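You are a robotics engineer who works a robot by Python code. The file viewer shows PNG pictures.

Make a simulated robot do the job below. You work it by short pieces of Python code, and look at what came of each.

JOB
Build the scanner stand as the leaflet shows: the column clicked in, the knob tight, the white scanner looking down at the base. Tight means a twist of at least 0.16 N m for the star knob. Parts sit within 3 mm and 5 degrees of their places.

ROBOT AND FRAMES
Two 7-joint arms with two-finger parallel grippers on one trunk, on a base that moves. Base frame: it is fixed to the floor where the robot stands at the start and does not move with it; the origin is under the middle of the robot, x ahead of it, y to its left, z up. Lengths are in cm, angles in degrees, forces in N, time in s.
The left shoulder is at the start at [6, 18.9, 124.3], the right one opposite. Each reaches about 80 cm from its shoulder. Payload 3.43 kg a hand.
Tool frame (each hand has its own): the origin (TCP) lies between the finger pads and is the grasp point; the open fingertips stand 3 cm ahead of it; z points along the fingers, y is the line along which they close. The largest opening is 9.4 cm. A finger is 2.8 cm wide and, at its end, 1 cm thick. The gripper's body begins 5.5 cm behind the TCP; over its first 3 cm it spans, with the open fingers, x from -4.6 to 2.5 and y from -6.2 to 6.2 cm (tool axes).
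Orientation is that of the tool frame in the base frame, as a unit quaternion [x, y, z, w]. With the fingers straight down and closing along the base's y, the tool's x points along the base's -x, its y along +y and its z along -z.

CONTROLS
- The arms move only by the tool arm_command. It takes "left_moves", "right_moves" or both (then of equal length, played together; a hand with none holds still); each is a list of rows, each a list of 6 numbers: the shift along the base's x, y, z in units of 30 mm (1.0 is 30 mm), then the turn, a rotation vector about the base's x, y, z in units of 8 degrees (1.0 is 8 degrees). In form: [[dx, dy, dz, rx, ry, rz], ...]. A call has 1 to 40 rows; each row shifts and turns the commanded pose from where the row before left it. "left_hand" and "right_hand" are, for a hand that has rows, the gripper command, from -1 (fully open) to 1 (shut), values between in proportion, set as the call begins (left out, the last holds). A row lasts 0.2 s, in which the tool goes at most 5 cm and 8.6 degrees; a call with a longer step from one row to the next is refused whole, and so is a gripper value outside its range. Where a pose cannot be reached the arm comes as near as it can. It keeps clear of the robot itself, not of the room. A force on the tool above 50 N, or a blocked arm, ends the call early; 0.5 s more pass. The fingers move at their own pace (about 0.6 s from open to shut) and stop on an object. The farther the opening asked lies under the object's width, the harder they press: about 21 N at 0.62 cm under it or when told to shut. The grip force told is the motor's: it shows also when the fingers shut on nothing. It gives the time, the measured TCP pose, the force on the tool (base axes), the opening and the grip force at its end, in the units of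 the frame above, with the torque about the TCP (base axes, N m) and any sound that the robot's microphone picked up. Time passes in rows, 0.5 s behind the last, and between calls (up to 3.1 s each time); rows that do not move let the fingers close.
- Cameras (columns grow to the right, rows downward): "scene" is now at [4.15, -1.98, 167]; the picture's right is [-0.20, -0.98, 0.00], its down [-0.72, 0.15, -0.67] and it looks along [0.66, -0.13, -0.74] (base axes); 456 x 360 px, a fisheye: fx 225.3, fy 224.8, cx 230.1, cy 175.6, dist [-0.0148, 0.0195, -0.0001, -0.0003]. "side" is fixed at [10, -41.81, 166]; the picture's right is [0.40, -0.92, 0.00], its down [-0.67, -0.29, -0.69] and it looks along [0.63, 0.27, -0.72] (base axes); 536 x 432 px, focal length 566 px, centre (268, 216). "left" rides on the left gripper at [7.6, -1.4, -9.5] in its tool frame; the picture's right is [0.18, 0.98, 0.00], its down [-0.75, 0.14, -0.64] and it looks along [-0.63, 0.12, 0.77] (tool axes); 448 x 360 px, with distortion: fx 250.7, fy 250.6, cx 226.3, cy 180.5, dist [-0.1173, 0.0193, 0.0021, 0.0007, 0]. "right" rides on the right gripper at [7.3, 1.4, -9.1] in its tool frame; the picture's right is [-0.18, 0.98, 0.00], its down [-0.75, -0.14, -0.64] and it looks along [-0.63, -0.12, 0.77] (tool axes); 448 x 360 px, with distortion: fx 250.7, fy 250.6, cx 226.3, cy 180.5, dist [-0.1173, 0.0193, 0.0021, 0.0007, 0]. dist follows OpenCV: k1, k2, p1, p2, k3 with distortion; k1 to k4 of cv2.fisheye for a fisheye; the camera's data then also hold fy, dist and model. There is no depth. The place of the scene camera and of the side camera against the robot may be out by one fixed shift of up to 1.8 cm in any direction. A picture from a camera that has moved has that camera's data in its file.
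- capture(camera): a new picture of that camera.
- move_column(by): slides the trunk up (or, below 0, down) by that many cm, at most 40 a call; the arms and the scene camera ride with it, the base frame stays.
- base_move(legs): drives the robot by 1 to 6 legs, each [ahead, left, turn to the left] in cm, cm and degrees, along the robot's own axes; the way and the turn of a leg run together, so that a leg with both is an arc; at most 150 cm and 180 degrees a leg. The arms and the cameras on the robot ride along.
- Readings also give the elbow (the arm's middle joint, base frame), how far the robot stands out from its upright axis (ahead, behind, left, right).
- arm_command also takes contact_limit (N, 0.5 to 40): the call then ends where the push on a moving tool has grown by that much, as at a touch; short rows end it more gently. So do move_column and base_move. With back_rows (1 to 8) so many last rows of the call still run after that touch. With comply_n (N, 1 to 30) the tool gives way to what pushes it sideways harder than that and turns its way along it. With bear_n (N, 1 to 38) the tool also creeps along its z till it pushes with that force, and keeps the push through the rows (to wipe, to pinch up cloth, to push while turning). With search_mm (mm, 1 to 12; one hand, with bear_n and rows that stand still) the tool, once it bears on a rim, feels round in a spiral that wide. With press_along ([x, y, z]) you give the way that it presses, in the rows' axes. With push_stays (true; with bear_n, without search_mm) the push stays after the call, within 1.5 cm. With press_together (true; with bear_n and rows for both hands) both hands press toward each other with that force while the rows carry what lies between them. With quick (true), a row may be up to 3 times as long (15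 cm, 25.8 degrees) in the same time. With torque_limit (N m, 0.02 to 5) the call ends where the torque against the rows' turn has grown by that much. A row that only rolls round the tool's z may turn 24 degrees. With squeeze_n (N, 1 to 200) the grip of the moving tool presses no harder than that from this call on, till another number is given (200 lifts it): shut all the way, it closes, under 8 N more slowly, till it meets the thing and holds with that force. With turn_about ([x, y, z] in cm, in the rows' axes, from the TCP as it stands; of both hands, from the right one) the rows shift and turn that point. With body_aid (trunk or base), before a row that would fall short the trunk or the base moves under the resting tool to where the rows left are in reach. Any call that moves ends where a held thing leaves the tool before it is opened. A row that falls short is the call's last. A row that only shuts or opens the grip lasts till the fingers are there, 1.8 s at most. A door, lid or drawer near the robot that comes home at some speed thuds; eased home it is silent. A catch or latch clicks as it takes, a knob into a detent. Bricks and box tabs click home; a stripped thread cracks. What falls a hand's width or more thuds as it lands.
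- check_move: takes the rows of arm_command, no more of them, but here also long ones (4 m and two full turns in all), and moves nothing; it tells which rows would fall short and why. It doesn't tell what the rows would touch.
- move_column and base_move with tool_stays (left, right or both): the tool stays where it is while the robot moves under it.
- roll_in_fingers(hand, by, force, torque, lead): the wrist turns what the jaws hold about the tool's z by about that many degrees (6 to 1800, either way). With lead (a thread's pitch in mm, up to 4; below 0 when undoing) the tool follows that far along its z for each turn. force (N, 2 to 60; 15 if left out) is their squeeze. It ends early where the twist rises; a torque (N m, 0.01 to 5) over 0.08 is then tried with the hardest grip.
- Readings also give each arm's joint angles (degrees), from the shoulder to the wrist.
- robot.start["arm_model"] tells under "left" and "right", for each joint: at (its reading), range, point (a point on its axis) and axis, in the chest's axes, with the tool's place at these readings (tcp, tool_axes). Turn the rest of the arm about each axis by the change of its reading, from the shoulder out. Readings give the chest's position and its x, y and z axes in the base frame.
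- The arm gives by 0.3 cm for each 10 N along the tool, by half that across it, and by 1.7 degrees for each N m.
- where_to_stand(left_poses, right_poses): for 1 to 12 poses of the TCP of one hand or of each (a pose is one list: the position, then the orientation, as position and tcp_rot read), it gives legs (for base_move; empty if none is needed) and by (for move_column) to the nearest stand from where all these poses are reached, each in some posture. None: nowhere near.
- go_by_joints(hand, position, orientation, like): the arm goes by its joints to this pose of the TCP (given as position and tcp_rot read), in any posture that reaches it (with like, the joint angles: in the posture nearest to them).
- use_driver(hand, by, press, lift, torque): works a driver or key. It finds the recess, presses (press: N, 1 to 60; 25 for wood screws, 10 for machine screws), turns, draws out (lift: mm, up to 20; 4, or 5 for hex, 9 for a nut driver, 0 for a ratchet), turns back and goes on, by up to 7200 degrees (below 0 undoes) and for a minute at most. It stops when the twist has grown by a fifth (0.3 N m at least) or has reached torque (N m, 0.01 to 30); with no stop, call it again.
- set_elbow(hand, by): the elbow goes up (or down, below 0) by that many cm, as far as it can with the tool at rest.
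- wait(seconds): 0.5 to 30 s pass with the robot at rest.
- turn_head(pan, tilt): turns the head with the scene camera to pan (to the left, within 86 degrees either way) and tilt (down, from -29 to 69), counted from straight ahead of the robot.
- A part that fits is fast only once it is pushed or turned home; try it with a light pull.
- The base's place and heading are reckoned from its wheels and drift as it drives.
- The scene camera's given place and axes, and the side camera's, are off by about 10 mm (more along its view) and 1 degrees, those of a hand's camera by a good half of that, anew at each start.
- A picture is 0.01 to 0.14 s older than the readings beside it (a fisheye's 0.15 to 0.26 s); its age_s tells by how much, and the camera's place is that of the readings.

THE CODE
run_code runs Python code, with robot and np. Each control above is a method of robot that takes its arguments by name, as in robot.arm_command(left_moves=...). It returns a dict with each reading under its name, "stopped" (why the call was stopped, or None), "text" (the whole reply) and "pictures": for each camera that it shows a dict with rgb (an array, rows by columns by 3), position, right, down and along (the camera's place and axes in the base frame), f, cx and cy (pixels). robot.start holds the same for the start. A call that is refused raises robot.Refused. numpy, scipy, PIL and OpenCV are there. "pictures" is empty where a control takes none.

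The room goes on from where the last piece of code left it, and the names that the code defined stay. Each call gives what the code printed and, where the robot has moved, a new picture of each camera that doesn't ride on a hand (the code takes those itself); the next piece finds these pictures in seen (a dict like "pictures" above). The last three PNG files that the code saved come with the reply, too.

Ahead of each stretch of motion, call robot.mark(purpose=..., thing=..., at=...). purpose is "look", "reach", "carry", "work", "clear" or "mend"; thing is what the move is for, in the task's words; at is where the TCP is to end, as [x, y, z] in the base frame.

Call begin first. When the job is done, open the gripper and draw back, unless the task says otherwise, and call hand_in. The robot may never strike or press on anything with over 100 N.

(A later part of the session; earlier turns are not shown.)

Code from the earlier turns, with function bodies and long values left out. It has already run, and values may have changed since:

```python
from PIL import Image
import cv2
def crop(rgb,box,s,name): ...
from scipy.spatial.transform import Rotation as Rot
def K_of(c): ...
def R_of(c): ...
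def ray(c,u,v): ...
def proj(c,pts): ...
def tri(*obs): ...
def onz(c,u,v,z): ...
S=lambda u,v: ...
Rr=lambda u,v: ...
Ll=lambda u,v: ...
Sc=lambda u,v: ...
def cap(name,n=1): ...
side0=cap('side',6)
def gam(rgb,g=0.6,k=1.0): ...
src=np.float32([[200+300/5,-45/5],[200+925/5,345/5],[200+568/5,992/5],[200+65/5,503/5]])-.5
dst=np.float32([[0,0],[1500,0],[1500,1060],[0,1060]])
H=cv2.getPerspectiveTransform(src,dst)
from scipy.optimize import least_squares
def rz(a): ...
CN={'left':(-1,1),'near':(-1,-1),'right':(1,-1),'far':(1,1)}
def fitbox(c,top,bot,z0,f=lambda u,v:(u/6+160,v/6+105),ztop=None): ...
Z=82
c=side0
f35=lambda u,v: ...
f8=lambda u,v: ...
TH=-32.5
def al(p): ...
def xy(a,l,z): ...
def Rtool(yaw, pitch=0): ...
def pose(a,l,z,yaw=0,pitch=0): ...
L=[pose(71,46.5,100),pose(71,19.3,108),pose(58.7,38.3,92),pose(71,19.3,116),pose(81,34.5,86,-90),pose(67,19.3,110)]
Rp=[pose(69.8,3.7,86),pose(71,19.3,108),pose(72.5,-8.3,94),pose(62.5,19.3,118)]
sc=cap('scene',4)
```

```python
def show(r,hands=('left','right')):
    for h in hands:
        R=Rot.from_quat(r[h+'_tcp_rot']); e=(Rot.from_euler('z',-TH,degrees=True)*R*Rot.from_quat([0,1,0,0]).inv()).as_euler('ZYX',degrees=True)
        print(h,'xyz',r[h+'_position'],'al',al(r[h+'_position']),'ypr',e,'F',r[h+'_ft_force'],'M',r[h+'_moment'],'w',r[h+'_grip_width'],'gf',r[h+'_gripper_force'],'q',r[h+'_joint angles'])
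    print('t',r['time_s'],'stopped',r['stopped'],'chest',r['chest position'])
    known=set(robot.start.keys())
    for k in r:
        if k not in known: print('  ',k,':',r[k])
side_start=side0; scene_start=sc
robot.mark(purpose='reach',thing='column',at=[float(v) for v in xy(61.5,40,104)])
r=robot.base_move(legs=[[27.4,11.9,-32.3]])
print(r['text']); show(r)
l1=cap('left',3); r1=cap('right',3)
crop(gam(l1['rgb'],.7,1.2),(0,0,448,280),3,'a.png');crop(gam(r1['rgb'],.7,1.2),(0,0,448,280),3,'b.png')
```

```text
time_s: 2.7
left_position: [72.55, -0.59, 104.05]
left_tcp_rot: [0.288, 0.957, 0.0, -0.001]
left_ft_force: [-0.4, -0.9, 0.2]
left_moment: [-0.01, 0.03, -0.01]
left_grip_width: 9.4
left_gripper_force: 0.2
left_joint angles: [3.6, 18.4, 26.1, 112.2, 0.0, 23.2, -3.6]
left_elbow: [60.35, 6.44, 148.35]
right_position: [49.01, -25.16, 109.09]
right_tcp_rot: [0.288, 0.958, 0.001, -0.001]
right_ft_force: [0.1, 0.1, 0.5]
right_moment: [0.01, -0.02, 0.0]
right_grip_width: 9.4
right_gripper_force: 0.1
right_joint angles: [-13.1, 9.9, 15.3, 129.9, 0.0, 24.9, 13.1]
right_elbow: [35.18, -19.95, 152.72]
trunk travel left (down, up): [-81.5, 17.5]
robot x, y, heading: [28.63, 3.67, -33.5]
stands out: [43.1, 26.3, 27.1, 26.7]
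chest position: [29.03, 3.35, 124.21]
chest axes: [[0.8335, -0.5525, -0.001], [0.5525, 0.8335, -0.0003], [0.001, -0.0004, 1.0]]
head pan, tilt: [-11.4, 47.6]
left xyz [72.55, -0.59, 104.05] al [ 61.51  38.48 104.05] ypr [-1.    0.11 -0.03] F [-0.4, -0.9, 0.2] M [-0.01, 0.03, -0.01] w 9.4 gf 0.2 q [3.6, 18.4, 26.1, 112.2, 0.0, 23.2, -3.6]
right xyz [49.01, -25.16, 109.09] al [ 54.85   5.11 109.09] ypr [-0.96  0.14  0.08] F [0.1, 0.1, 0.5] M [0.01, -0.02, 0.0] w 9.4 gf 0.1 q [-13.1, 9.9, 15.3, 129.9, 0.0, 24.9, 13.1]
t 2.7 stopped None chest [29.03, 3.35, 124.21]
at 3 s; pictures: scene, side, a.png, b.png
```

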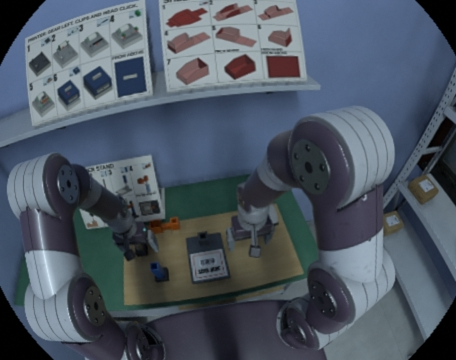

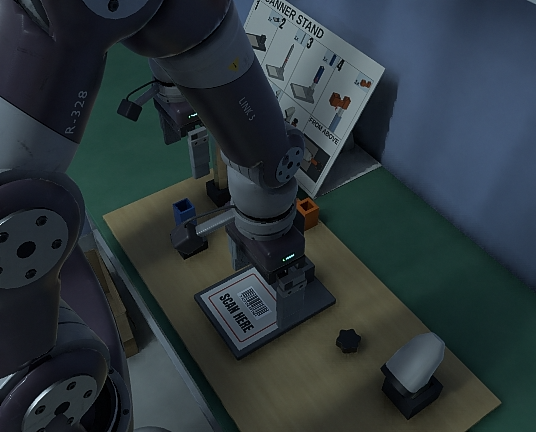

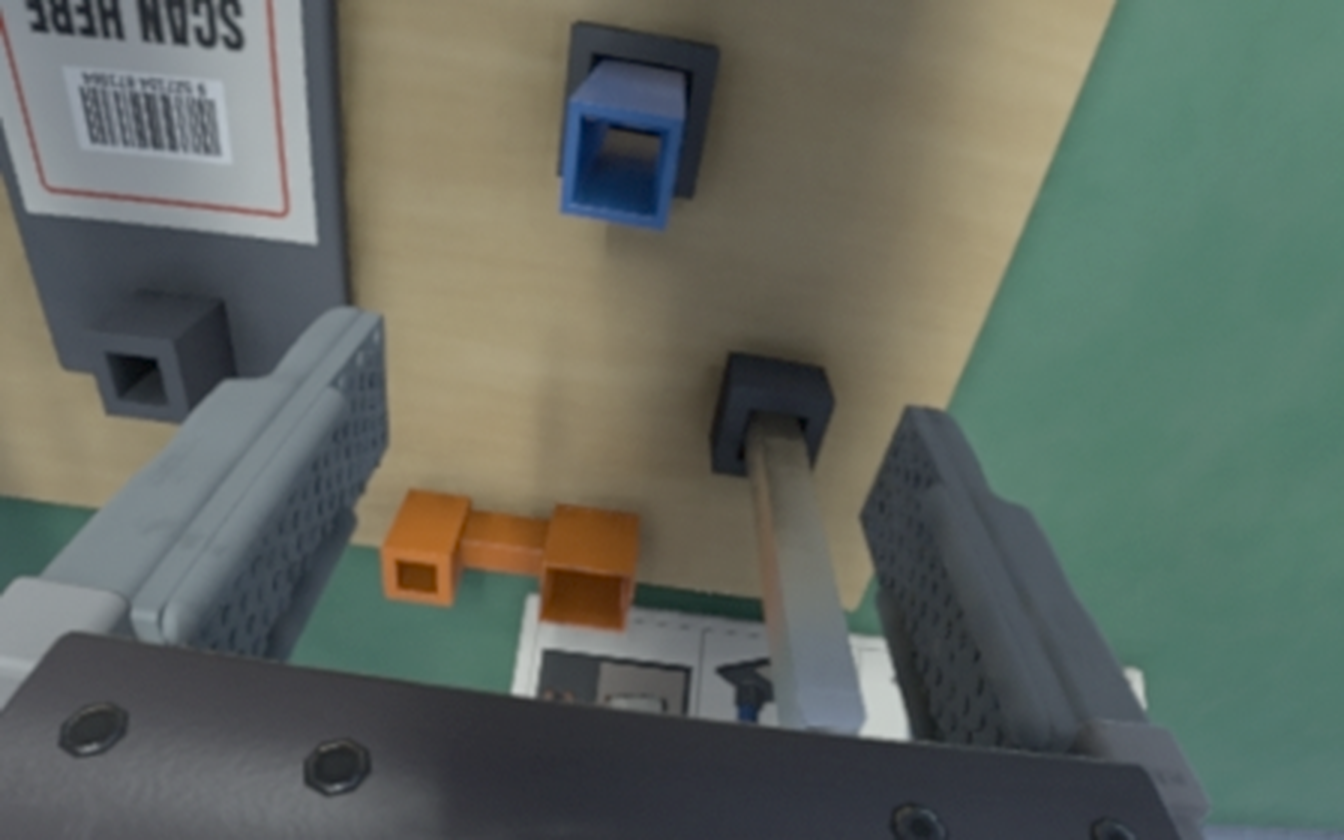

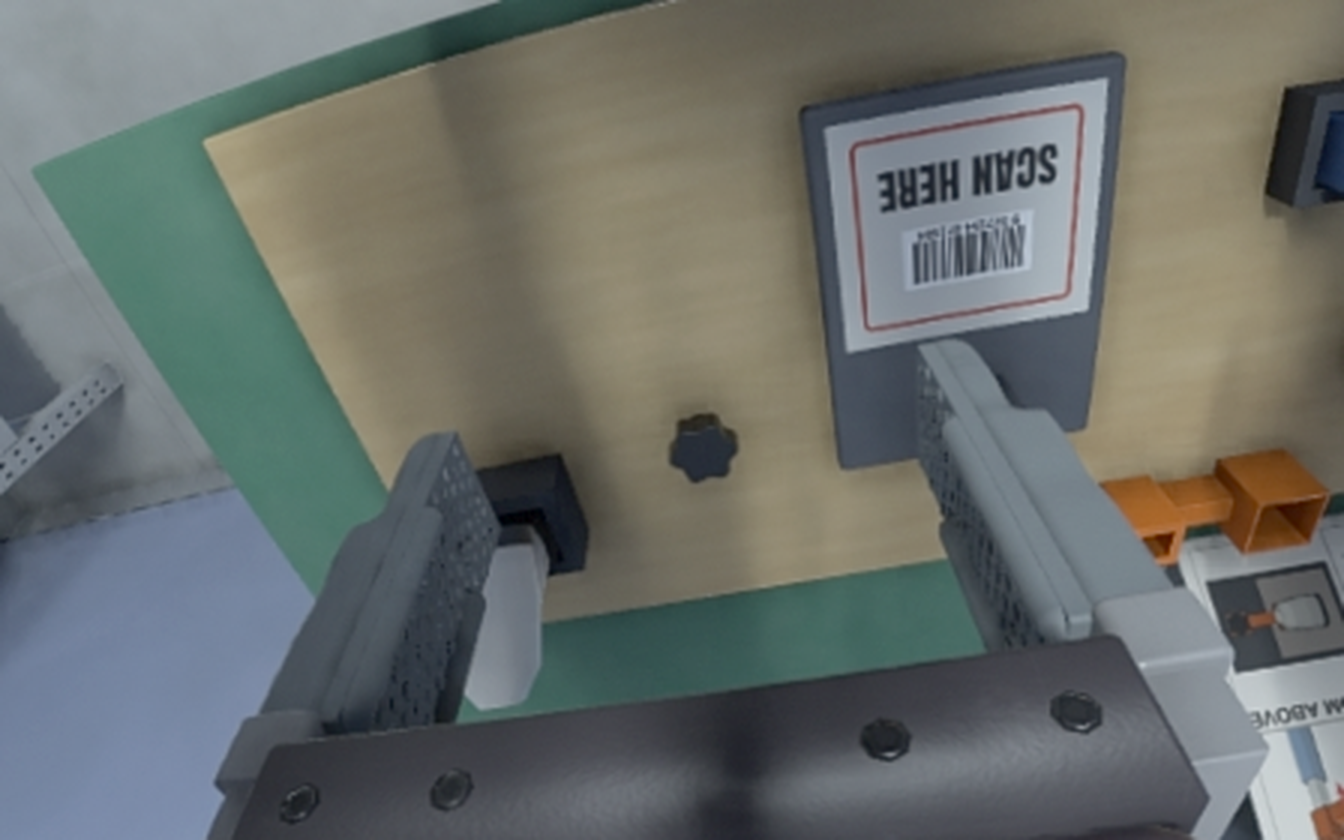

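```python
last=r
def view(name,n=3):
    c=cap(name,n); r=robot.capture(camera=name) if False else None
    if name in('left','right'):
        c['tcp']=np.array(last[name+'_position'],float); c['Rt']=Rot.from_quat(last[name+'_tcp_rot']).as_matrix(); c['w']=last[name+'_grip_width']
    c['cam']=name; return c
V={}
V['l1']=view('left',6);V['r1']=view('right',6)
side_start['cam']='side';V['s0']=side_start
for k in('l1','r1'):
    c=V[k]; print(c['Rt'].T@(c['position']-c['tcp']), (c['Rt'].T@R_of(c)).T.round(4).tolist())
print(robot.capture(camera='left').keys())
def zoom(c,box,s,name,g=.65,k=1.3,grid=True,marks=None):
    im=cv2.resize(gam(c['rgb'],g,k)[box[1]:box[3],box[0]:box[2]],None,fx=s,fy=s,interpolation=cv2.INTER_CUBIC)
    if marks is not None:
        for u,v in marks: cv2.drawMarker(im,(int(round((u-box[0])*s)),int(round((v-box[1])*s))),(255,0,0),cv2.MARKER_CROSS,9,1)
    Image.fromarray(im).save(name)
zoom(V['l1'],(0,50,230,220),6,'a.png');zoom(V['l1'],(170,0,400,260),5,'b.png');zoom(V['r1'],(110,0,448,250),4,'c.png')
```

```text
[ 7.74 -1.19 -9.5 ] [[0.1832, 0.9831, 0.0006], [-0.7538, 0.1408, -0.6418], [-0.631, 0.1171, 0.7669]]
[ 7.19  1.45 -9.18] [[-0.1853, 0.9827, 0.0024], [-0.7529, -0.1404, -0.643], [-0.6315, -0.1209, 0.7659]]
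dict_keys(['stopped', 'text', 'taken', 'pictures'])
at 3 s; pictures: a.png, b.png, c.png
```

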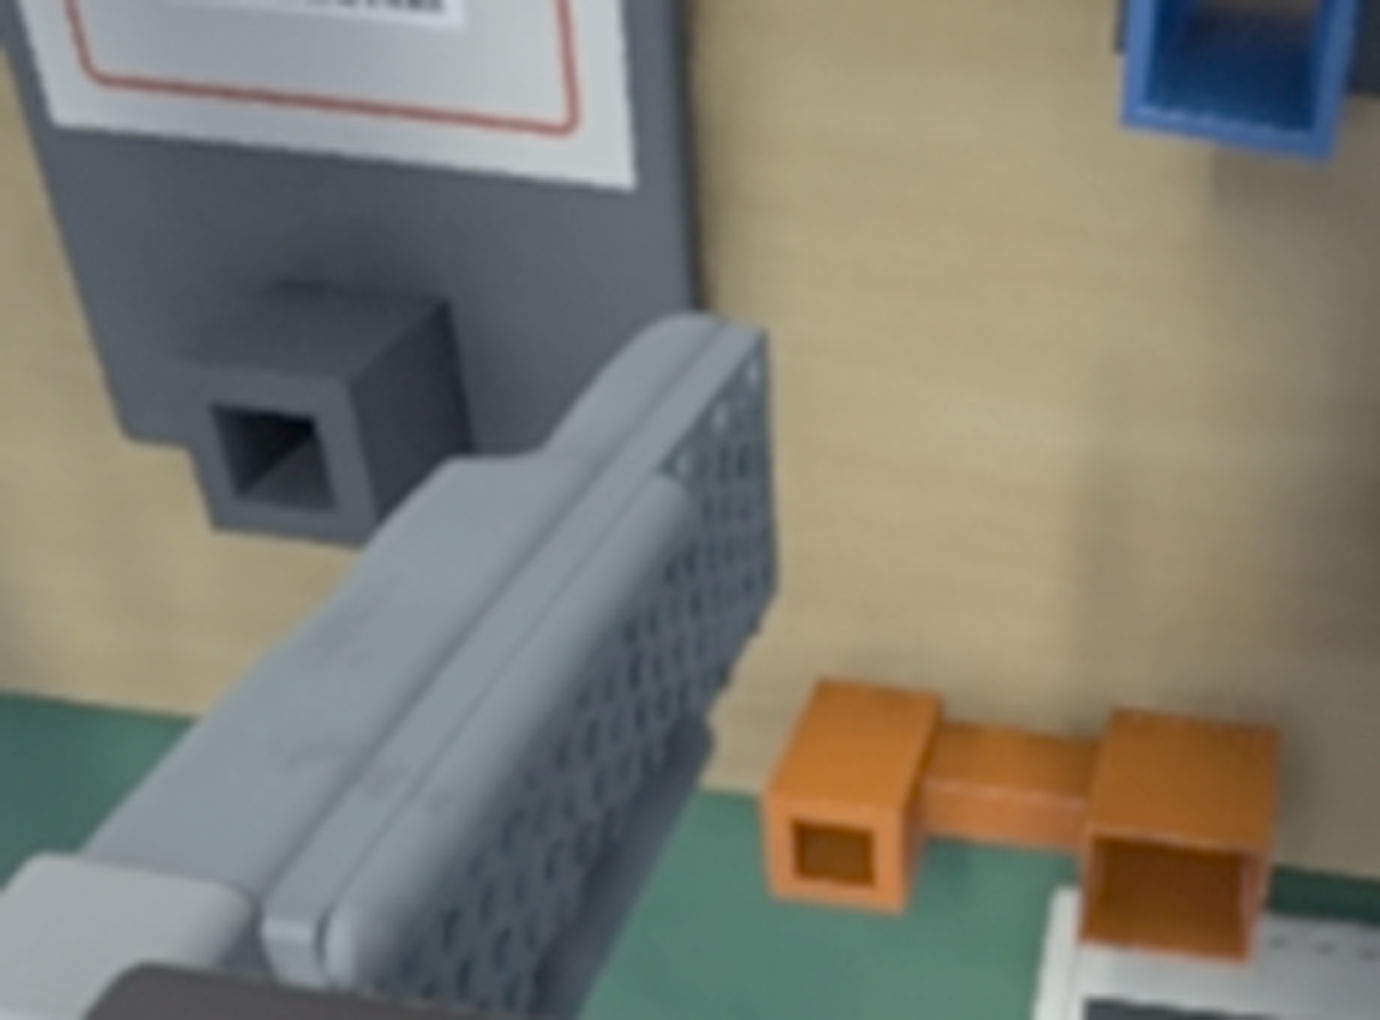

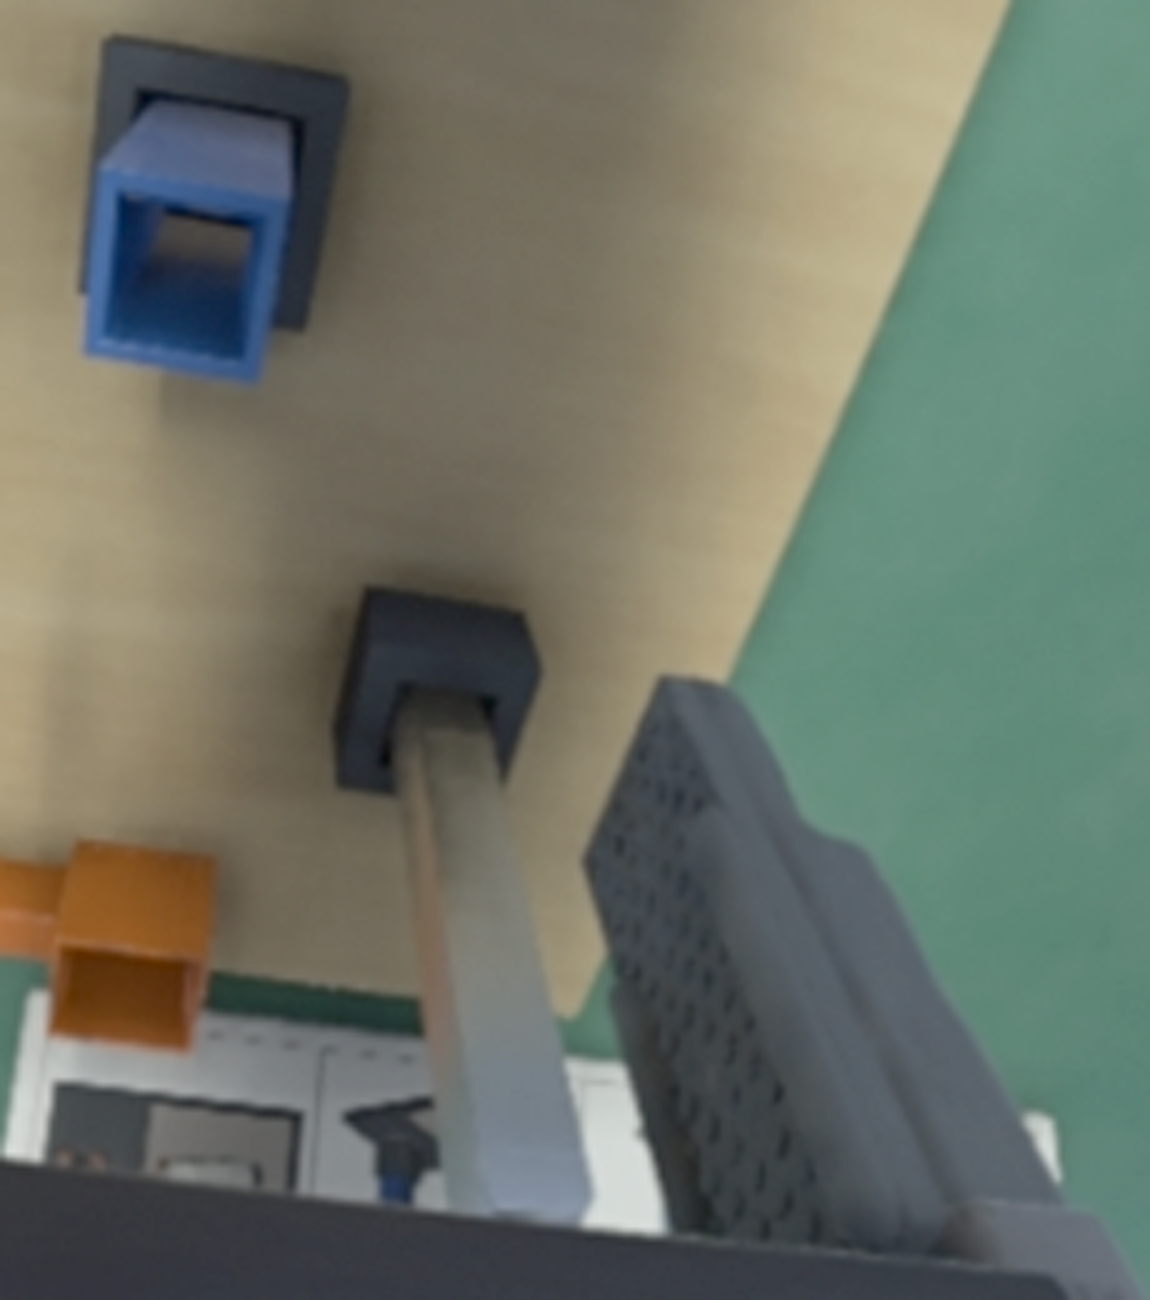

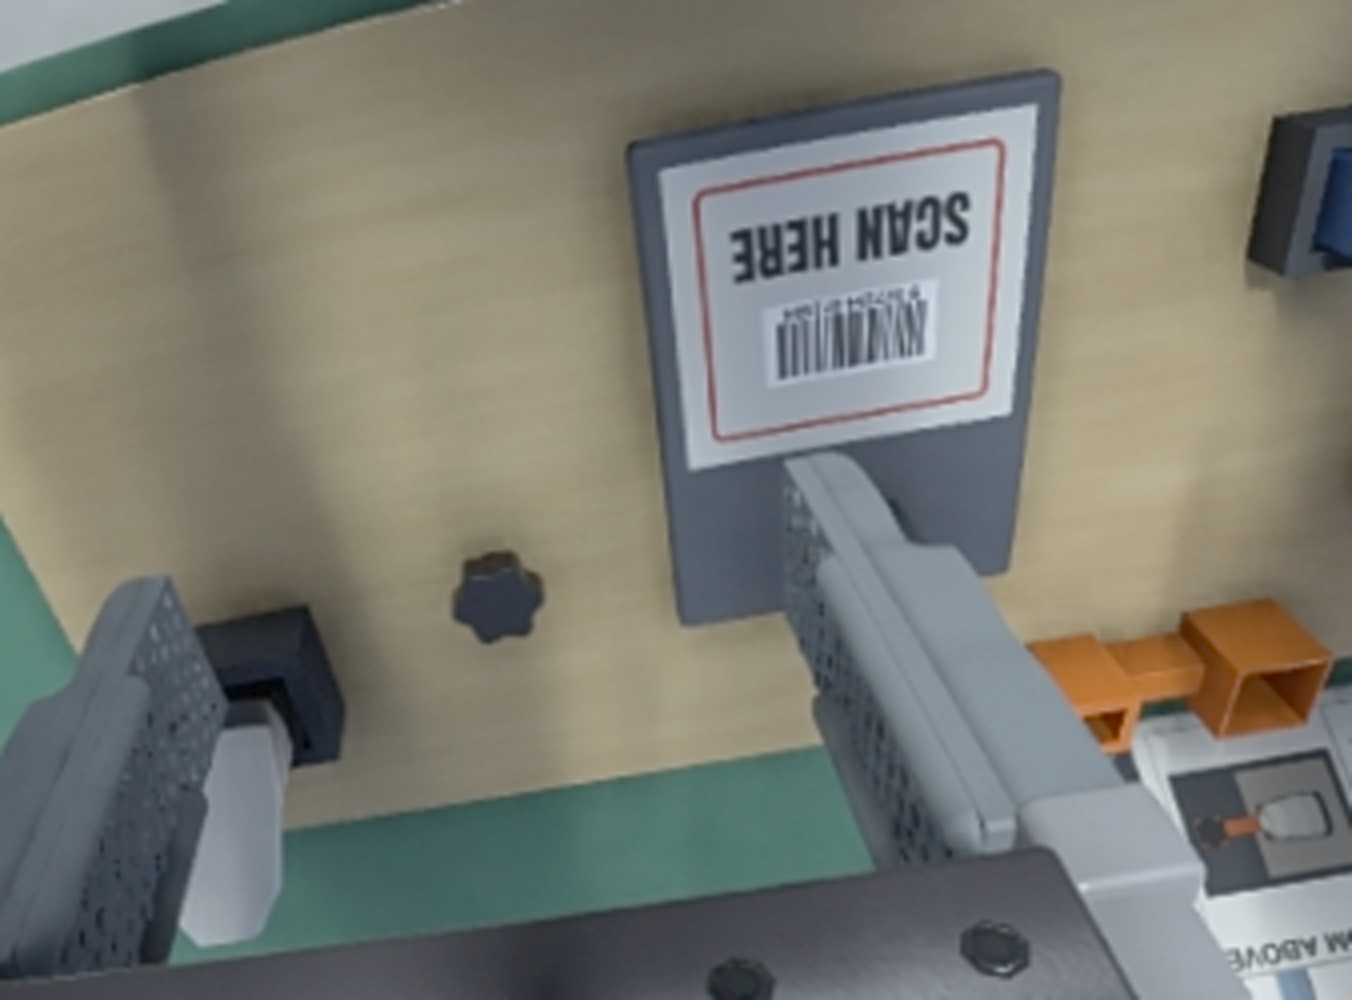

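```python
T=rz(TH).T
PR={} # name:(prior,sigma)
X={}
def par(n,v,s=50): PR[n]=(v,s); X[n]=v
for cam,sp,sr in(('left',.4,.6),('right',.4,.6),('side',2.,1.5)):
    for i in range(3): par(f'{cam}_t{i}',0,sp); par(f'{cam}_r{i}',0,sr)
par('Z',82,3)
def box(n,a,l,w,d,h,yaw=0):
    par(n+'_a',a);par(n+'_l',l);par(n+'_yaw',yaw,10);par(n+'_w',w,2);par(n+'_d',d,2);par(n+'_h',h,5)
box('ch',71,46.5,4.7,4.7,3.3);box('sh',58.7,38.3,5.3,5.3,2.2);box('slv',58.7,38.3,2.9,2.9,10.8);box('col',71,46.5,1.9,1.9,19.5)
box('kh',72.5,-8.3,6.5,5.9,3.7);box('brd',66,19,36,72,0)
box('sock',71,19.3,4,4,5.4);par('hole',2.3,1);par('plate_h',1.25,.3);par('lab_n',-17,3);par('lab_f',-6,3);par('lab_d',13,3)
box('clr',81.1,30.5,3.5,3.5,4.6);par('chole',2,1);par('cup_off',8.6,2);par('cup_w',4.2,1);par('cup_d',4.55,1);par('cup_h',4.7,1)
par('knob_a',69.8);par('knob_l',3.7);par('knob_h',2.3,1)
par('fx',1.2,.3);par('fy',4.7,.03);par('fz',3.0,.05)
def loc(n,x,y,z): return lambda p: np.array([p[n+'_a'],p[n+'_l'],p['Z']])+rz(p[n+'_yaw'])@np.array([x(p),y(p),z(p)])
def B(n,i,j,k): return loc(n,lambda p:i*p[n+'_w']/2,lambda p:j*p[n+'_d']/2,lambda p:k*p[n+'_h'])
HOLE=lambda i,j:loc('sock',lambda p:i*p['hole']/2,lambda p:j*p['hole']/2,lambda p:p['sock_h'])
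SOCKB=lambda i,j:loc('sock',lambda p:i*p['sock_w']/2,lambda p:j*p['sock_d']/2,lambda p:p['plate_h'])
LAB=lambda i,j:loc('sock',lambda p:p['lab_f'] if i>0 else p['lab_n'],lambda p:j*p['lab_d']/2,lambda p:p['plate_h'])
CHOLE=lambda i,j:loc('clr',lambda p:i*p['chole']/2,lambda p:j*p['chole']/2,lambda p:p['clr_h'])
CUP=lambda i,j,k:loc('clr',lambda p:i*p['cup_w']/2,lambda p:p['cup_off']+j*p['cup_d']/2,lambda p:k*p['cup_h'])
KNOB=lambda p:np.array([p['knob_a'],p['knob_l'],p['Z']+p['knob_h']])
MNT={'left':(np.array([7.62,-1.41,-9.5]),R_of(dict(right=[.1833,.983,0],down=[-.7537,.1406,-.642],along=[-.6312,.1177,.7667]))),
     'right':(np.array([7.27,1.4,-9.13]),R_of(dict(right=[-.1833,.983,0],down=[-.7537,-.1406,-.642],along=[-.6312,-.1177,.7667])))}
def toolpose(c):
    t,R=MNT[c['cam']]; Rt=T@R_of(c)@R.T; return T@c['position']-Rt@t,Rt
def TP(vn,f):
    o,R=toolpose(V[vn]); return lambda p:o+R@np.array(f(p),float)
FT=lambda vn,i,j:TP(vn,lambda p:[i*p['fx'],j*p['fy'],p['fz']])
def campose(vn,p):
    c=V[vn];n=c['cam']
    if '_R' not in c: c['_R']=T@R_of(c); c['_o']=T@c['position']
    R=c['_R'];o=c['_o']+R@np.array([p[f'{n}_t{i}'] for i in range(3)])
    rv=np.array([p[f'{n}_r{i}']+p.get(f'{vn}_r{i}',0) for i in range(3)])
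    o=o+np.array([p.get(f'{vn}_t{i}',0) for i in range(3)])
    return o,R@cv2.Rodrigues(np.radians(rv))[0]
def pj(vn,pts,p=None,cp=None):
    p=p or X;c=V[vn];o,R=cp or campose(vn,p);q=(np.atleast_2d(pts)-o)@R;x=q[:,0]/q[:,2];y=q[:,1]/q[:,2]
    if c.get('model')=='radial':
        k1,k2,p1,p2,_=c['dist'];r2=x*x+y*y;f=1+k1*r2+k2*r2*r2
        x,y=x*f+2*p1*x*y+p2*(r2+2*x*x),y*f+p1*(r2+2*y*y)+2*p2*x*y
    return np.c_[c['f']*x+c['cx'],c.get('fy',c['f'])*y+c['cy']]
def rayv(vn,u,v):
    c=V[vn];_,d=ray(c,u,v);o,R=campose(vn,X);return o,R@(R_of(c).T@d)
def onplane(vn,uv,ax,val):
    o,d=rayv(vn,*uv);return o+d*(val-o[ax])/d[ax]
OB=[];LN=[];EX=[]
def add(vn,off,s,items,sig=.5):
    for f,uv in items: OB.append((vn,f,np.array(uv)/s+off,sig))
def addl(vn,off,s,items,sig=.5):
    for f,g,uvs in items:
        for uv in uvs: LN.append((vn,f,g,np.array(uv)/s+off,sig))
def resid(p):
    cps={vn:campose(vn,p) for vn in {o[0] for o in OB+LN}};r=[]
    for vn,f,uv,s in OB: r+=list((pj(vn,f(p),p,cps[vn])[0]-uv)/s)
    for k,(vn,f,g,uv,s) in enumerate(LN):
        key=(vn,tuple(uv))
        if key not in _rc: _rc[key]=R_of(V[vn]).T@ray(V[vn],*uv)[1]
        o,R=cps[vn];n=np.cross(f(p)-o,g(p)-o);n/=np.linalg.norm(n);r.append(n@(R@_rc[key])*V[vn]['f']/s)
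    for e in EX: r+=list(np.atleast_1d(e(p)))
    return r
_rc={}
def solve(pr=None,thr=2.2):
    ns=list(PR);m=np.array([PR[n][0] for n in ns],float);sg=np.array([PR[n][1] for n in ns],float)
    s=least_squares(lambda x:np.r_[resid(dict(zip(ns,x))),(x-m)/sg],[X[n] for n in ns],loss='soft_l1',f_scale=2,x_scale='jac',max_nfev=25)
    X.update(zip(ns,map(float,s.x)));sd=dict(zip(ns,np.sqrt(np.diag(np.linalg.inv(s.jac.T@s.jac)))))
    r=np.array(resid(X));e=r[:2*len(OB)].reshape(-1,2)
    print('rms',np.sqrt((r**2).mean()).round(2),'bad',[(i,OB[i][0],OB[i][2].round(0).tolist(),e[i].round(1).tolist()) for i in range(len(OB)) if np.abs(e[i]).max()>thr],[(i,LN[i][0],round(v,1)) for i,v in enumerate(r[2*len(OB):2*len(OB)+len(LN)]) if abs(v)>thr])
    print('; '.join(f'{n} {X[n]:.2f}±{sd[n]:.2f}' for n in ns if pr is None or n.split('_')[0] in pr))
add('s0',(160,105),6,[(B('ch',-1,1,1),(275,465)),(B('ch',-1,-1,1),(343,543)),(B('ch',1,-1,1),(462,492)),(B('ch',-1,-1,0),(352,612)),(B('ch',1,-1,0),(464,558)),
 (B('sh',-1,1,1),(60,777)),(B('sh',-1,-1,1),(140,880)),(B('sh',1,-1,1),(288,815)),(B('sh',-1,-1,0),(147,928)),
 (B('slv',-1,1,1),(77,596)),(B('slv',1,1,1),(161,558)),(B('slv',1,-1,1),(210,613)),(B('slv',-1,-1,1),(124,655)),
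 (CUP(-1,1,1),(642,443)),(CUP(1,1,1),(742,397)),(CUP(1,-1,1),(822,468)),(CUP(-1,-1,1),(720,517)),(CUP(-1,-1,0),(720,618)),(CUP(-1,1,0),(645,540)),
 (B('clr',-1,1,1),(806,595)),(B('clr',1,1,1),(890,553)),(B('clr',1,-1,1),(955,617)),(B('clr',-1,-1,1),(870,660)),(B('clr',-1,-1,0),(865,757)),(B('clr',1,-1,0),(947,712)),
 (CHOLE(-1,1),(840,600)),(CHOLE(1,1),(889,577)),(CHOLE(1,-1),(925,612)),(CHOLE(-1,-1),(878,636)),
 (B('sock',1,1,1),(850,877)),(B('sock',1,-1,1),(930,965)),(B('sock',-1,-1,1),(820,1022)),(SOCKB(-1,-1),(818,1110)),
 (HOLE(-1,1),(781,938)),(HOLE(1,1),(843,907)),(HOLE(1,-1),(889,958)),(HOLE(-1,-1),(826,991)),
 (LAB(1,1),(571,969)),(LAB(-1,1),(238,1143)),(B('brd',1,1,0),(548,278))],.35)
add('s0',(160,105),6,[(B('col',-1,1,1),(292,95)),(B('col',1,-1,1),(378,100)),(B('col',0,0,1),(333,98))],.8)
add('s0',(150,100),3.5,[(LAB(1,-1),(513,759)),(LAB(-1,-1),(311,876))],.4)
add('s0',(320,310),8,[(B('kh',1,-1,1),(988,610)),(B('kh',-1,-1,1),(737,795)),(B('kh',-1,-1,0),(702,882)),(B('kh',-1,1,0),(493,637)),(KNOB,(231,230))],.4)
add('l1',(0,50),6,[(LAB(1,-1),(53,123)),(LAB(1,1),(637,189)),(HOLE(-1,-1),(208,402)),(HOLE(-1,1),(315,415)),(HOLE(1,1),(337,512)),(HOLE(1,-1),(235,499)),
 (B('sock',1,-1,1),(213,529)),(B('sock',-1,1,1),(347,381)),(SOCKB(-1,1),(448,301)),
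 (B('clr',-1,-1,0),(818,678)),(B('clr',-1,1,0),(942,694)),(B('clr',-1,-1,1),(764,794)),(B('clr',1,-1,1),(772,897)),(B('clr',1,1,1),(904,912)),
 (CHOLE(-1,-1),(791,817)),(CHOLE(-1,1),(873,826)),(CHOLE(1,1),(874,888)),(CHOLE(1,-1),(795,879)),
 (CUP(-1,-1,0),(1113,708)),(CUP(-1,1,0),(1280,729)),(CUP(-1,-1,1),(1085,829)),(CUP(-1,1,1),(1270,850)),(CUP(1,1,1),(1252,962)),(CUP(1,-1,1),(1079,943))])
add('l1',(170,0),5,[(B('sh',-1,-1,1),(106,34)),(B('sh',-1,1,1),(350,77)),(B('sh',1,1,1),(305,331)),(B('sh',1,-1,1),(78,292)),
 (B('slv',-1,-1,1),(100,166)),(B('slv',-1,1,1),(291,198)),(B('slv',1,1,1),(259,383)),(B('slv',1,-1,1),(84,354)),
 (B('ch',-1,-1,0),(366,586)),(B('ch',-1,1,0),(526,611)),(B('ch',-1,1,1),(542,668)),(B('ch',1,-1,1),(338,787)),(B('brd',1,1,0),(574,1020))])
addl('l1',(170,0),5,[(B('col',-1,1,0),B('col',-1,1,1),[(505,790),(568,1075),(587,1165)]),(B('col',1,-1,0),B('col',1,-1,1),[(400,800),(421,1010),(443,1180)])],.7)
add('l1',(170,0),5,[(B('col',-1,1,1),(593,1195))],1.5)
add('l1',(0,50),6,[(FT('l1',1,-1),(766,330)),(FT('l1',-1,-1),(778,592))],1)
add('l1',(170,0),5,[(FT('l1',1,1),(661,678)),(FT('l1',-1,1),(583,862))],1)
add('r1',(110,0),4,[(LAB(-1,-1),(659,170)),(LAB(-1,1),(1039,103)),(LAB(1,1),(1011,413)),(LAB(1,-1),(689,471)),
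 (B('sh',-1,-1,0),(1273,117)),(B('sh',1,-1,0),(1247,258)),(B('sh',1,-1,1),(1285,277)),
 (CUP(-1,-1,0),(1183,612)),(CUP(-1,1,0),(1273,598)),(CUP(-1,1,1),(1334,657)),(CUP(-1,-1,1),(1240,672)),(CUP(1,-1,1),(1217,738)),(CUP(1,1,1),(1307,724)),
 (B('clr',-1,1,0),(1092,634)),(B('clr',-1,1,1),(1142,696)),(B('clr',1,1,1),(1128,749)),
 (B('kh',-1,1,0),(307,604)),(B('kh',1,1,0),(346,711)),(B('kh',1,1,1),(339,760)),(KNOB,(498,606))])
add('r1',(110,0),4,[(FT('r1',1,-1),(168,576)),(FT('r1',-1,-1),(227,706)),(FT('r1',1,1),(783,461)),(FT('r1',-1,1),(783,615))],1)
add('r1',(0,0),3,[(B('brd',-1,-1,0),(203,141))],.7)
add('s0',(0,0),1,[(B('brd',-1,1,0),(103,217)),(B('brd',1,-1,0),(500.5,402.5))],1)
import time;t=time.time();solve();print(time.time()-t)
```

```text
rms 0.54 bad [(7, 's0', [208.0, 241.0], [-0.8, -2.8])] []
left_t0 0.68±0.07; left_r0 0.52±0.22; left_t1 0.20±0.07; left_r1 0.04±0.24; left_t2 0.77±0.12; left_r2 -0.42±0.16; right_t0 -0.23±0.06; right_r0 -0.12±0.21; right_t1 -0.13±0.08; right_r1 -0.30±0.16; right_t2 -1.62±0.14; right_r2 0.72±0.16; side_t0 1.55±0.39; side_r0 -0.64±0.18; side_t1 0.18±0.33; side_r1 -0.48±0.22; side_t2 1.50±0.33; side_r2 0.01±0.16; Z 80.81±0.20; ch_a 70.99±0.14; ch_l 45.26±0.12; ch_yaw 0.32±0.60; ch_w 4.60±0.06; ch_d 4.58±0.07; ch_h 3.32±0.07; sh_a 59.00±0.10; sh_l 37.28±0.07; sh_yaw 0.10±0.40; sh_w 5.29±0.05; sh_d 5.20±0.05; sh_h 2.29±0.09; slv_a 59.07±0.08; slv_l 37.33±0.04; slv_yaw 0.38±0.52; slv_w 2.94±0.04; slv_d 2.97±0.04; slv_h 10.83±0.12; col_a 71.00±0.17; col_l 45.22±0.10; col_yaw 0.18±9.71; col_w 2.12±0.39; col_d 1.90±0.37; col_h 19.50±0.18; kh_a 72.97±0.21; kh_l -8.79±0.15; kh_yaw 0.09±0.46; kh_w 6.45±0.09; kh_d 5.92±0.07; kh_h 3.73±0.13; brd_a 65.85±0.14; brd_l 18.18±0.12; brd_yaw -0.10±0.21; brd_w 35.72±0.23; brd_d 71.57±0.33; brd_h -0.00±5.00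; sock_a 71.02±0.14; sock_l 18.29±0.08; sock_yaw -0.17±0.21; sock_w 3.89±0.06; sock_d 3.94±0.06; sock_h 5.78±0.08; hole 2.27±0.04; plate_h 1.49±0.08; lab_n -16.63±0.08; lab_f -5.05±0.04; lab_d 13.08±0.06; clr_a 81.04±0.17; clr_l 29.44±0.09; clr_yaw 0.31±0.28; clr_w 3.42±0.06; clr_d 3.37±0.05; clr_h 4.77±0.05; chole 1.99±0.04; cup_off 8.51±0.04; cup_w 4.09±0.05; cup_d 4.54±0.05; cup_h 4.80±0.05; knob_a 70.10±0.21; knob_l 3.04±0.12; knob_h 2.57±0.22; fx 1.34±0.03; fy 4.70±0.03; fz 3.00±0.05
4.490221738815308
at 3 s; pictures: none, as the robot has not moved
```

```python
from scipy.spatial.transform import Slerp
from scipy.interpolate import BSpline
for cam in('left','right'):
    PR[cam+'_t2']=(0,1.2);PR[cam+'_t0']=(0,.6);PR[cam+'_t1']=(0,.6)
def vnoise(vn,st=.05,sr=.08):
    for i in range(3): par(f'{vn}_t{i}',0,st);par(f'{vn}_r{i}',0,sr)
vnoise('l1');vnoise('r1')
def cur(h): return al(last[h+'_position']),Rot.from_quat(last[h+'_tcp_rot'])
def Rt(yaw=0,pitch=0,roll=0): return Rot.from_euler('ZYX',[TH+yaw,-pitch,roll],degrees=True)*Rot.from_quat([0,1,0,0])
def path(h,pts,R1=None,step=2.5,rad=3.,n=None,rspan=(0,1),p0=None,R0=None,rstep=7.):
    c0,cR=cur(h);p0=c0 if p0 is None else np.array(p0,float);R0=R0 or cR
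    W=[p0]+[np.array(p,float) for p in pts];C=[W[0]]
    for i in range(1,len(W)-1):
        u=W[i-1]-W[i];v=W[i+1]-W[i];lu=np.linalg.norm(u);lv=np.linalg.norm(v)
        rr=rad[i-1] if np.ndim(rad) else rad
        a=W[i]+u/lu*min(rr,lu*(.9 if i==1 else .5));b=W[i]+v/lv*min(rr,lv*(.9 if i==len(W)-2 else .5))
        C+=[(1-t)**2*a+2*t*(1-t)*W[i]+t*t*b for t in np.linspace(0,1,15)]
    C=np.array(C+[W[-1]]);s=np.r_[0,np.cumsum(np.linalg.norm(np.diff(C,axis=0),axis=1)+1e-9)]
    rv=(R1*R0.inv()).as_rotvec(degrees=True) if R1 is not None else np.zeros(3)
    def make(n):
        w=np.minimum(np.minimum(np.arange(n)+1,n-np.arange(n))/2.5,1);f=np.r_[0,np.cumsum(w)]/w.sum()
        Q=np.c_[[np.interp(f*s[-1],s,C[:,k]) for k in range(3)]].T;g=np.clip((f-rspan[0])/(rspan[1]-rspan[0]),0,1)
        return np.c_[np.diff(Q,axis=0)@T/3,np.outer(np.diff(g),rv)/8]
    if n is None:
        n=1
        while True:
            M=make(n)
            if np.linalg.norm(M[:,:3],axis=1).max()*3<=step and np.linalg.norm(M[:,3:],axis=1).max()*8<=rstep: break
            n+=1
    return make(n).tolist()
def rel(d,n,rv=(0,0,0)): return [list(T.T@np.array(d,float)/3/n)+list(T.T@np.array(rv,float)/8/n)]*n
ZR=lambda n:[[0.]*6]*n
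gw=lambda w:1-2*w/9.4
def mark(p,t,at): robot.mark(purpose=p,thing=t,at=[round(float(v),2) for v in xy(*at)])
def go(h,rows,w=None,**k):
    global last
    a={h+'_moves':[[float(v) for v in r] for r in rows]}
    if w is not None: a[h+'_hand']=gw(w)
    last=robot.arm_command(**a,**k);show(last,(h,));return last
mark('reach','column',(71,45.25,98.3))
go('left',path('left',[(63,45.25,102),(66.5,45.25,100.4)],Rt(0),rad=3),w=6)
V['l2']=view('left',4);print(toolpose(V['l2']), list(last['pictures']))
def allpts(vn,fs): return pj(vn,np.array([f(X) for f in fs]))
cs=[(-1,-1),(-1,1),(1,1),(1,-1)]
FS=[B(n,i,j,1) for n in('ch','sh','slv','col','clr','sock') for i,j in cs]+[CUP(i,j,1) for i,j in cs]+[HOLE(i,j) for i,j in cs]+[LAB(1,1),LAB(1,-1),B('brd',1,1,0)]
zoom(V['l2'],(0,0,340,260),4,'a.png',marks=allpts('l2',FS))
```

```text
left xyz [80.4, 2.57, 100.29] al [ 66.43  45.37 100.29] ypr [-0.02  0.22 -0.06] F [0.6, -0.2, 0.1] M [0.01, 0.02, 0.01] w 5.98 gf 0.1 q [13.3, 31.4, 24.4, 98.5, -0.2, 25.7, -12.2]
t 4.8 stopped None chest [29.16, 3.44, 124.24]
   left joints allow a turn about the tool's z of : [160.0, -180.0]
(array([ 66.38,  45.3 , 100.3 ]), array([[-1., -0., -0.],
       [-0.,  1.,  0.],
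       [ 0.,  0., -1.]])) []
at 5 s; pictures: scene, side, a.png
```

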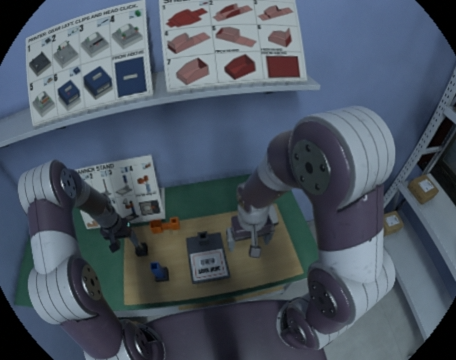

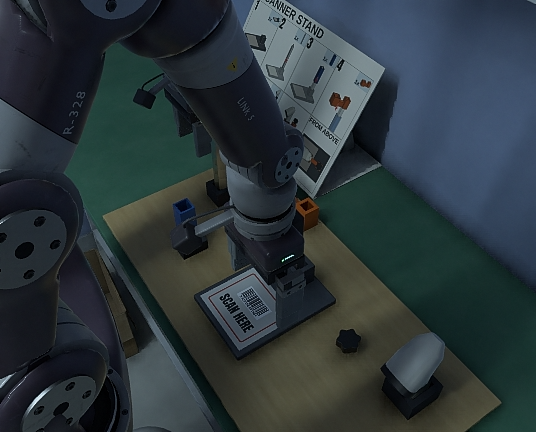

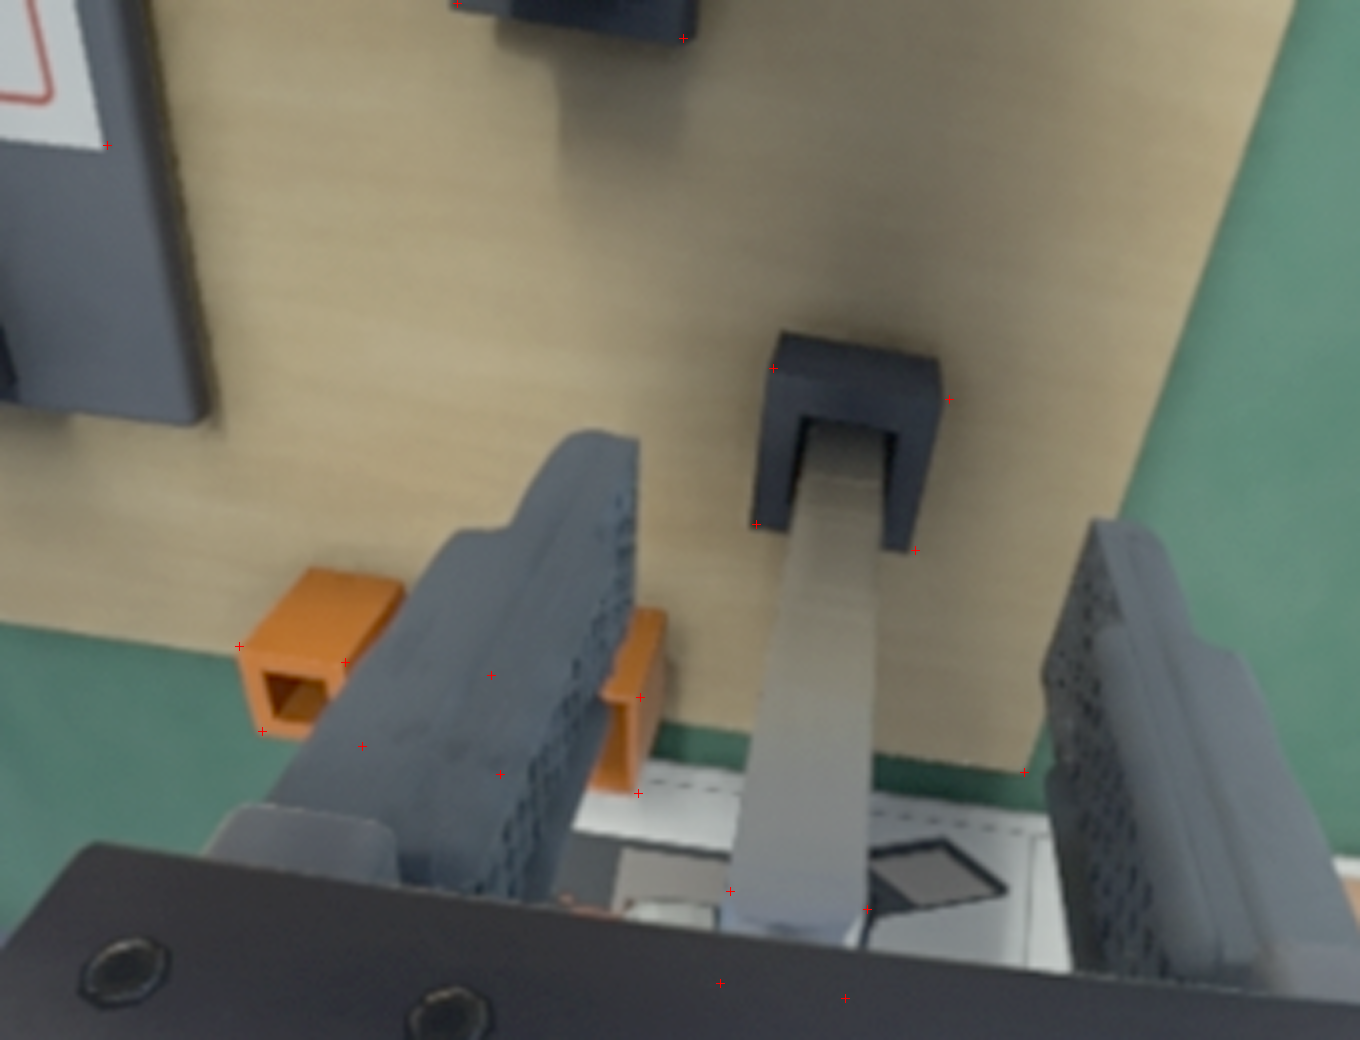

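```python
vnoise('l2')
FTW=lambda vn,i,j,w:TP(vn,lambda p:[i*p['fx'],j*(p['fy']-4.7+w/2),p['fz']])
add('l2',(0,0),4,[(LAB(1,1),(105,151)),(B('ch',-1,-1,0),(781,330)),(B('ch',-1,1,0),(939,357)),(B('ch',1,-1,1),(750,528)),(B('ch',1,1,1),(911,553)),(B('brd',1,1,0),(1024,773)),
 (B('clr',-1,-1,0),(311,567)),(B('clr',-1,1,0),(403,580)),(B('clr',-1,-1,1),(238,648)),(B('clr',1,-1,1),(259,733)),(CUP(-1,1,0),(667,611)),(CUP(1,1,1),(636,792))],.6)
add('l2',(0,0),4,[(FTW('l2',1,-1,5.98),(639,439)),(FTW('l2',1,1,5.98),(1093,520)),(FTW('l2',-1,1,5.98),(1042,679))],1)
addl('l2',(0,0),4,[(B('col',-1,1,0),B('col',-1,1,1),[(882,500),(876,700),(868,870)]),(B('col',-1,-1,0),B('col',-1,-1,1),[(795,500),(752,740),(730,860)])],.7)
EX.append(lambda p:[(p['col_w']-p['col_d'])/.01,(p['slv_w']-p['slv_d'])/.01,(p['sock_w']-p['sock_d'])/.01,(p['clr_w']-p['clr_d'])/.01,(p['col_yaw']-p['ch_yaw'])/1.5])
solve(['left','right','Z','col','ch','sock','slv','clr','cup'])
go('left',path('left',[(X['col_a'],X['col_l'],98.3)],Rt(0),step=2))
V['l3']=view('left',4);print(toolpose(V['l3'])[0])
zoom(V['l3'],(0,0,340,260),4,'a.png',marks=allpts('l3',FS))
```

```text
rms 0.56 bad [(7, 's0', [208.0, 241.0], [-0.8, -2.8])] []
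left_t0 0.72±0.06; left_r0 0.48±0.21; left_t1 0.18±0.08; left_r1 -0.11±0.19; left_t2 0.78±0.13; left_r2 -0.30±0.15; right_t0 -0.20±0.07; right_r0 -0.08±0.21; right_t1 -0.11±0.09; right_r1 -0.42±0.17; right_t2 -1.67±0.15; right_r2 0.78±0.16; Z 80.84±0.18; ch_a 71.02±0.11; ch_l 45.16±0.07; ch_yaw 0.24±0.45; ch_w 4.60±0.05; ch_d 4.57±0.05; ch_h 3.36±0.07; slv_a 59.09±0.08; slv_l 37.32±0.04; slv_yaw 0.22±0.51; slv_w 2.95±0.03; slv_d 2.95±0.03; slv_h 10.80±0.11; col_a 71.04±0.13; col_l 45.18±0.05; col_yaw 0.61±1.35; col_w 1.99±0.04; col_d 1.99±0.03; col_h 19.44±0.15; sock_a 70.99±0.12; sock_l 18.24±0.07; sock_yaw -0.35±0.19; sock_w 3.91±0.05; sock_d 3.91±0.05; sock_h 5.78±0.07; clr_a 81.02±0.14; clr_l 29.36±0.07; clr_yaw 0.18±0.25; clr_w 3.39±0.03; clr_d 3.39±0.03; clr_h 4.78±0.05; cup_off 8.50±0.04; cup_w 4.08±0.05; cup_d 4.53±0.04; cup_h 4.79±0.05
left xyz [84.0, -0.1, 98.43] al [70.9  45.05 98.43] ypr [-0.13 -0.03 -0.11] F [0.3, -0.3, -1.2] M [-0.03, -0.04, 0.02] w 5.98 gf 0.1 q [11.8, 40.6, 21.4, 87.8, 0.2, 30.0, -11.0]
t 6.2 stopped None chest [29.15, 3.43, 124.24]
   left joints allow a turn about the tool's z of : [160.0, -180.0]
[71.12 45.16 98.41]
at 6 s; pictures: scene, side, a.png
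```

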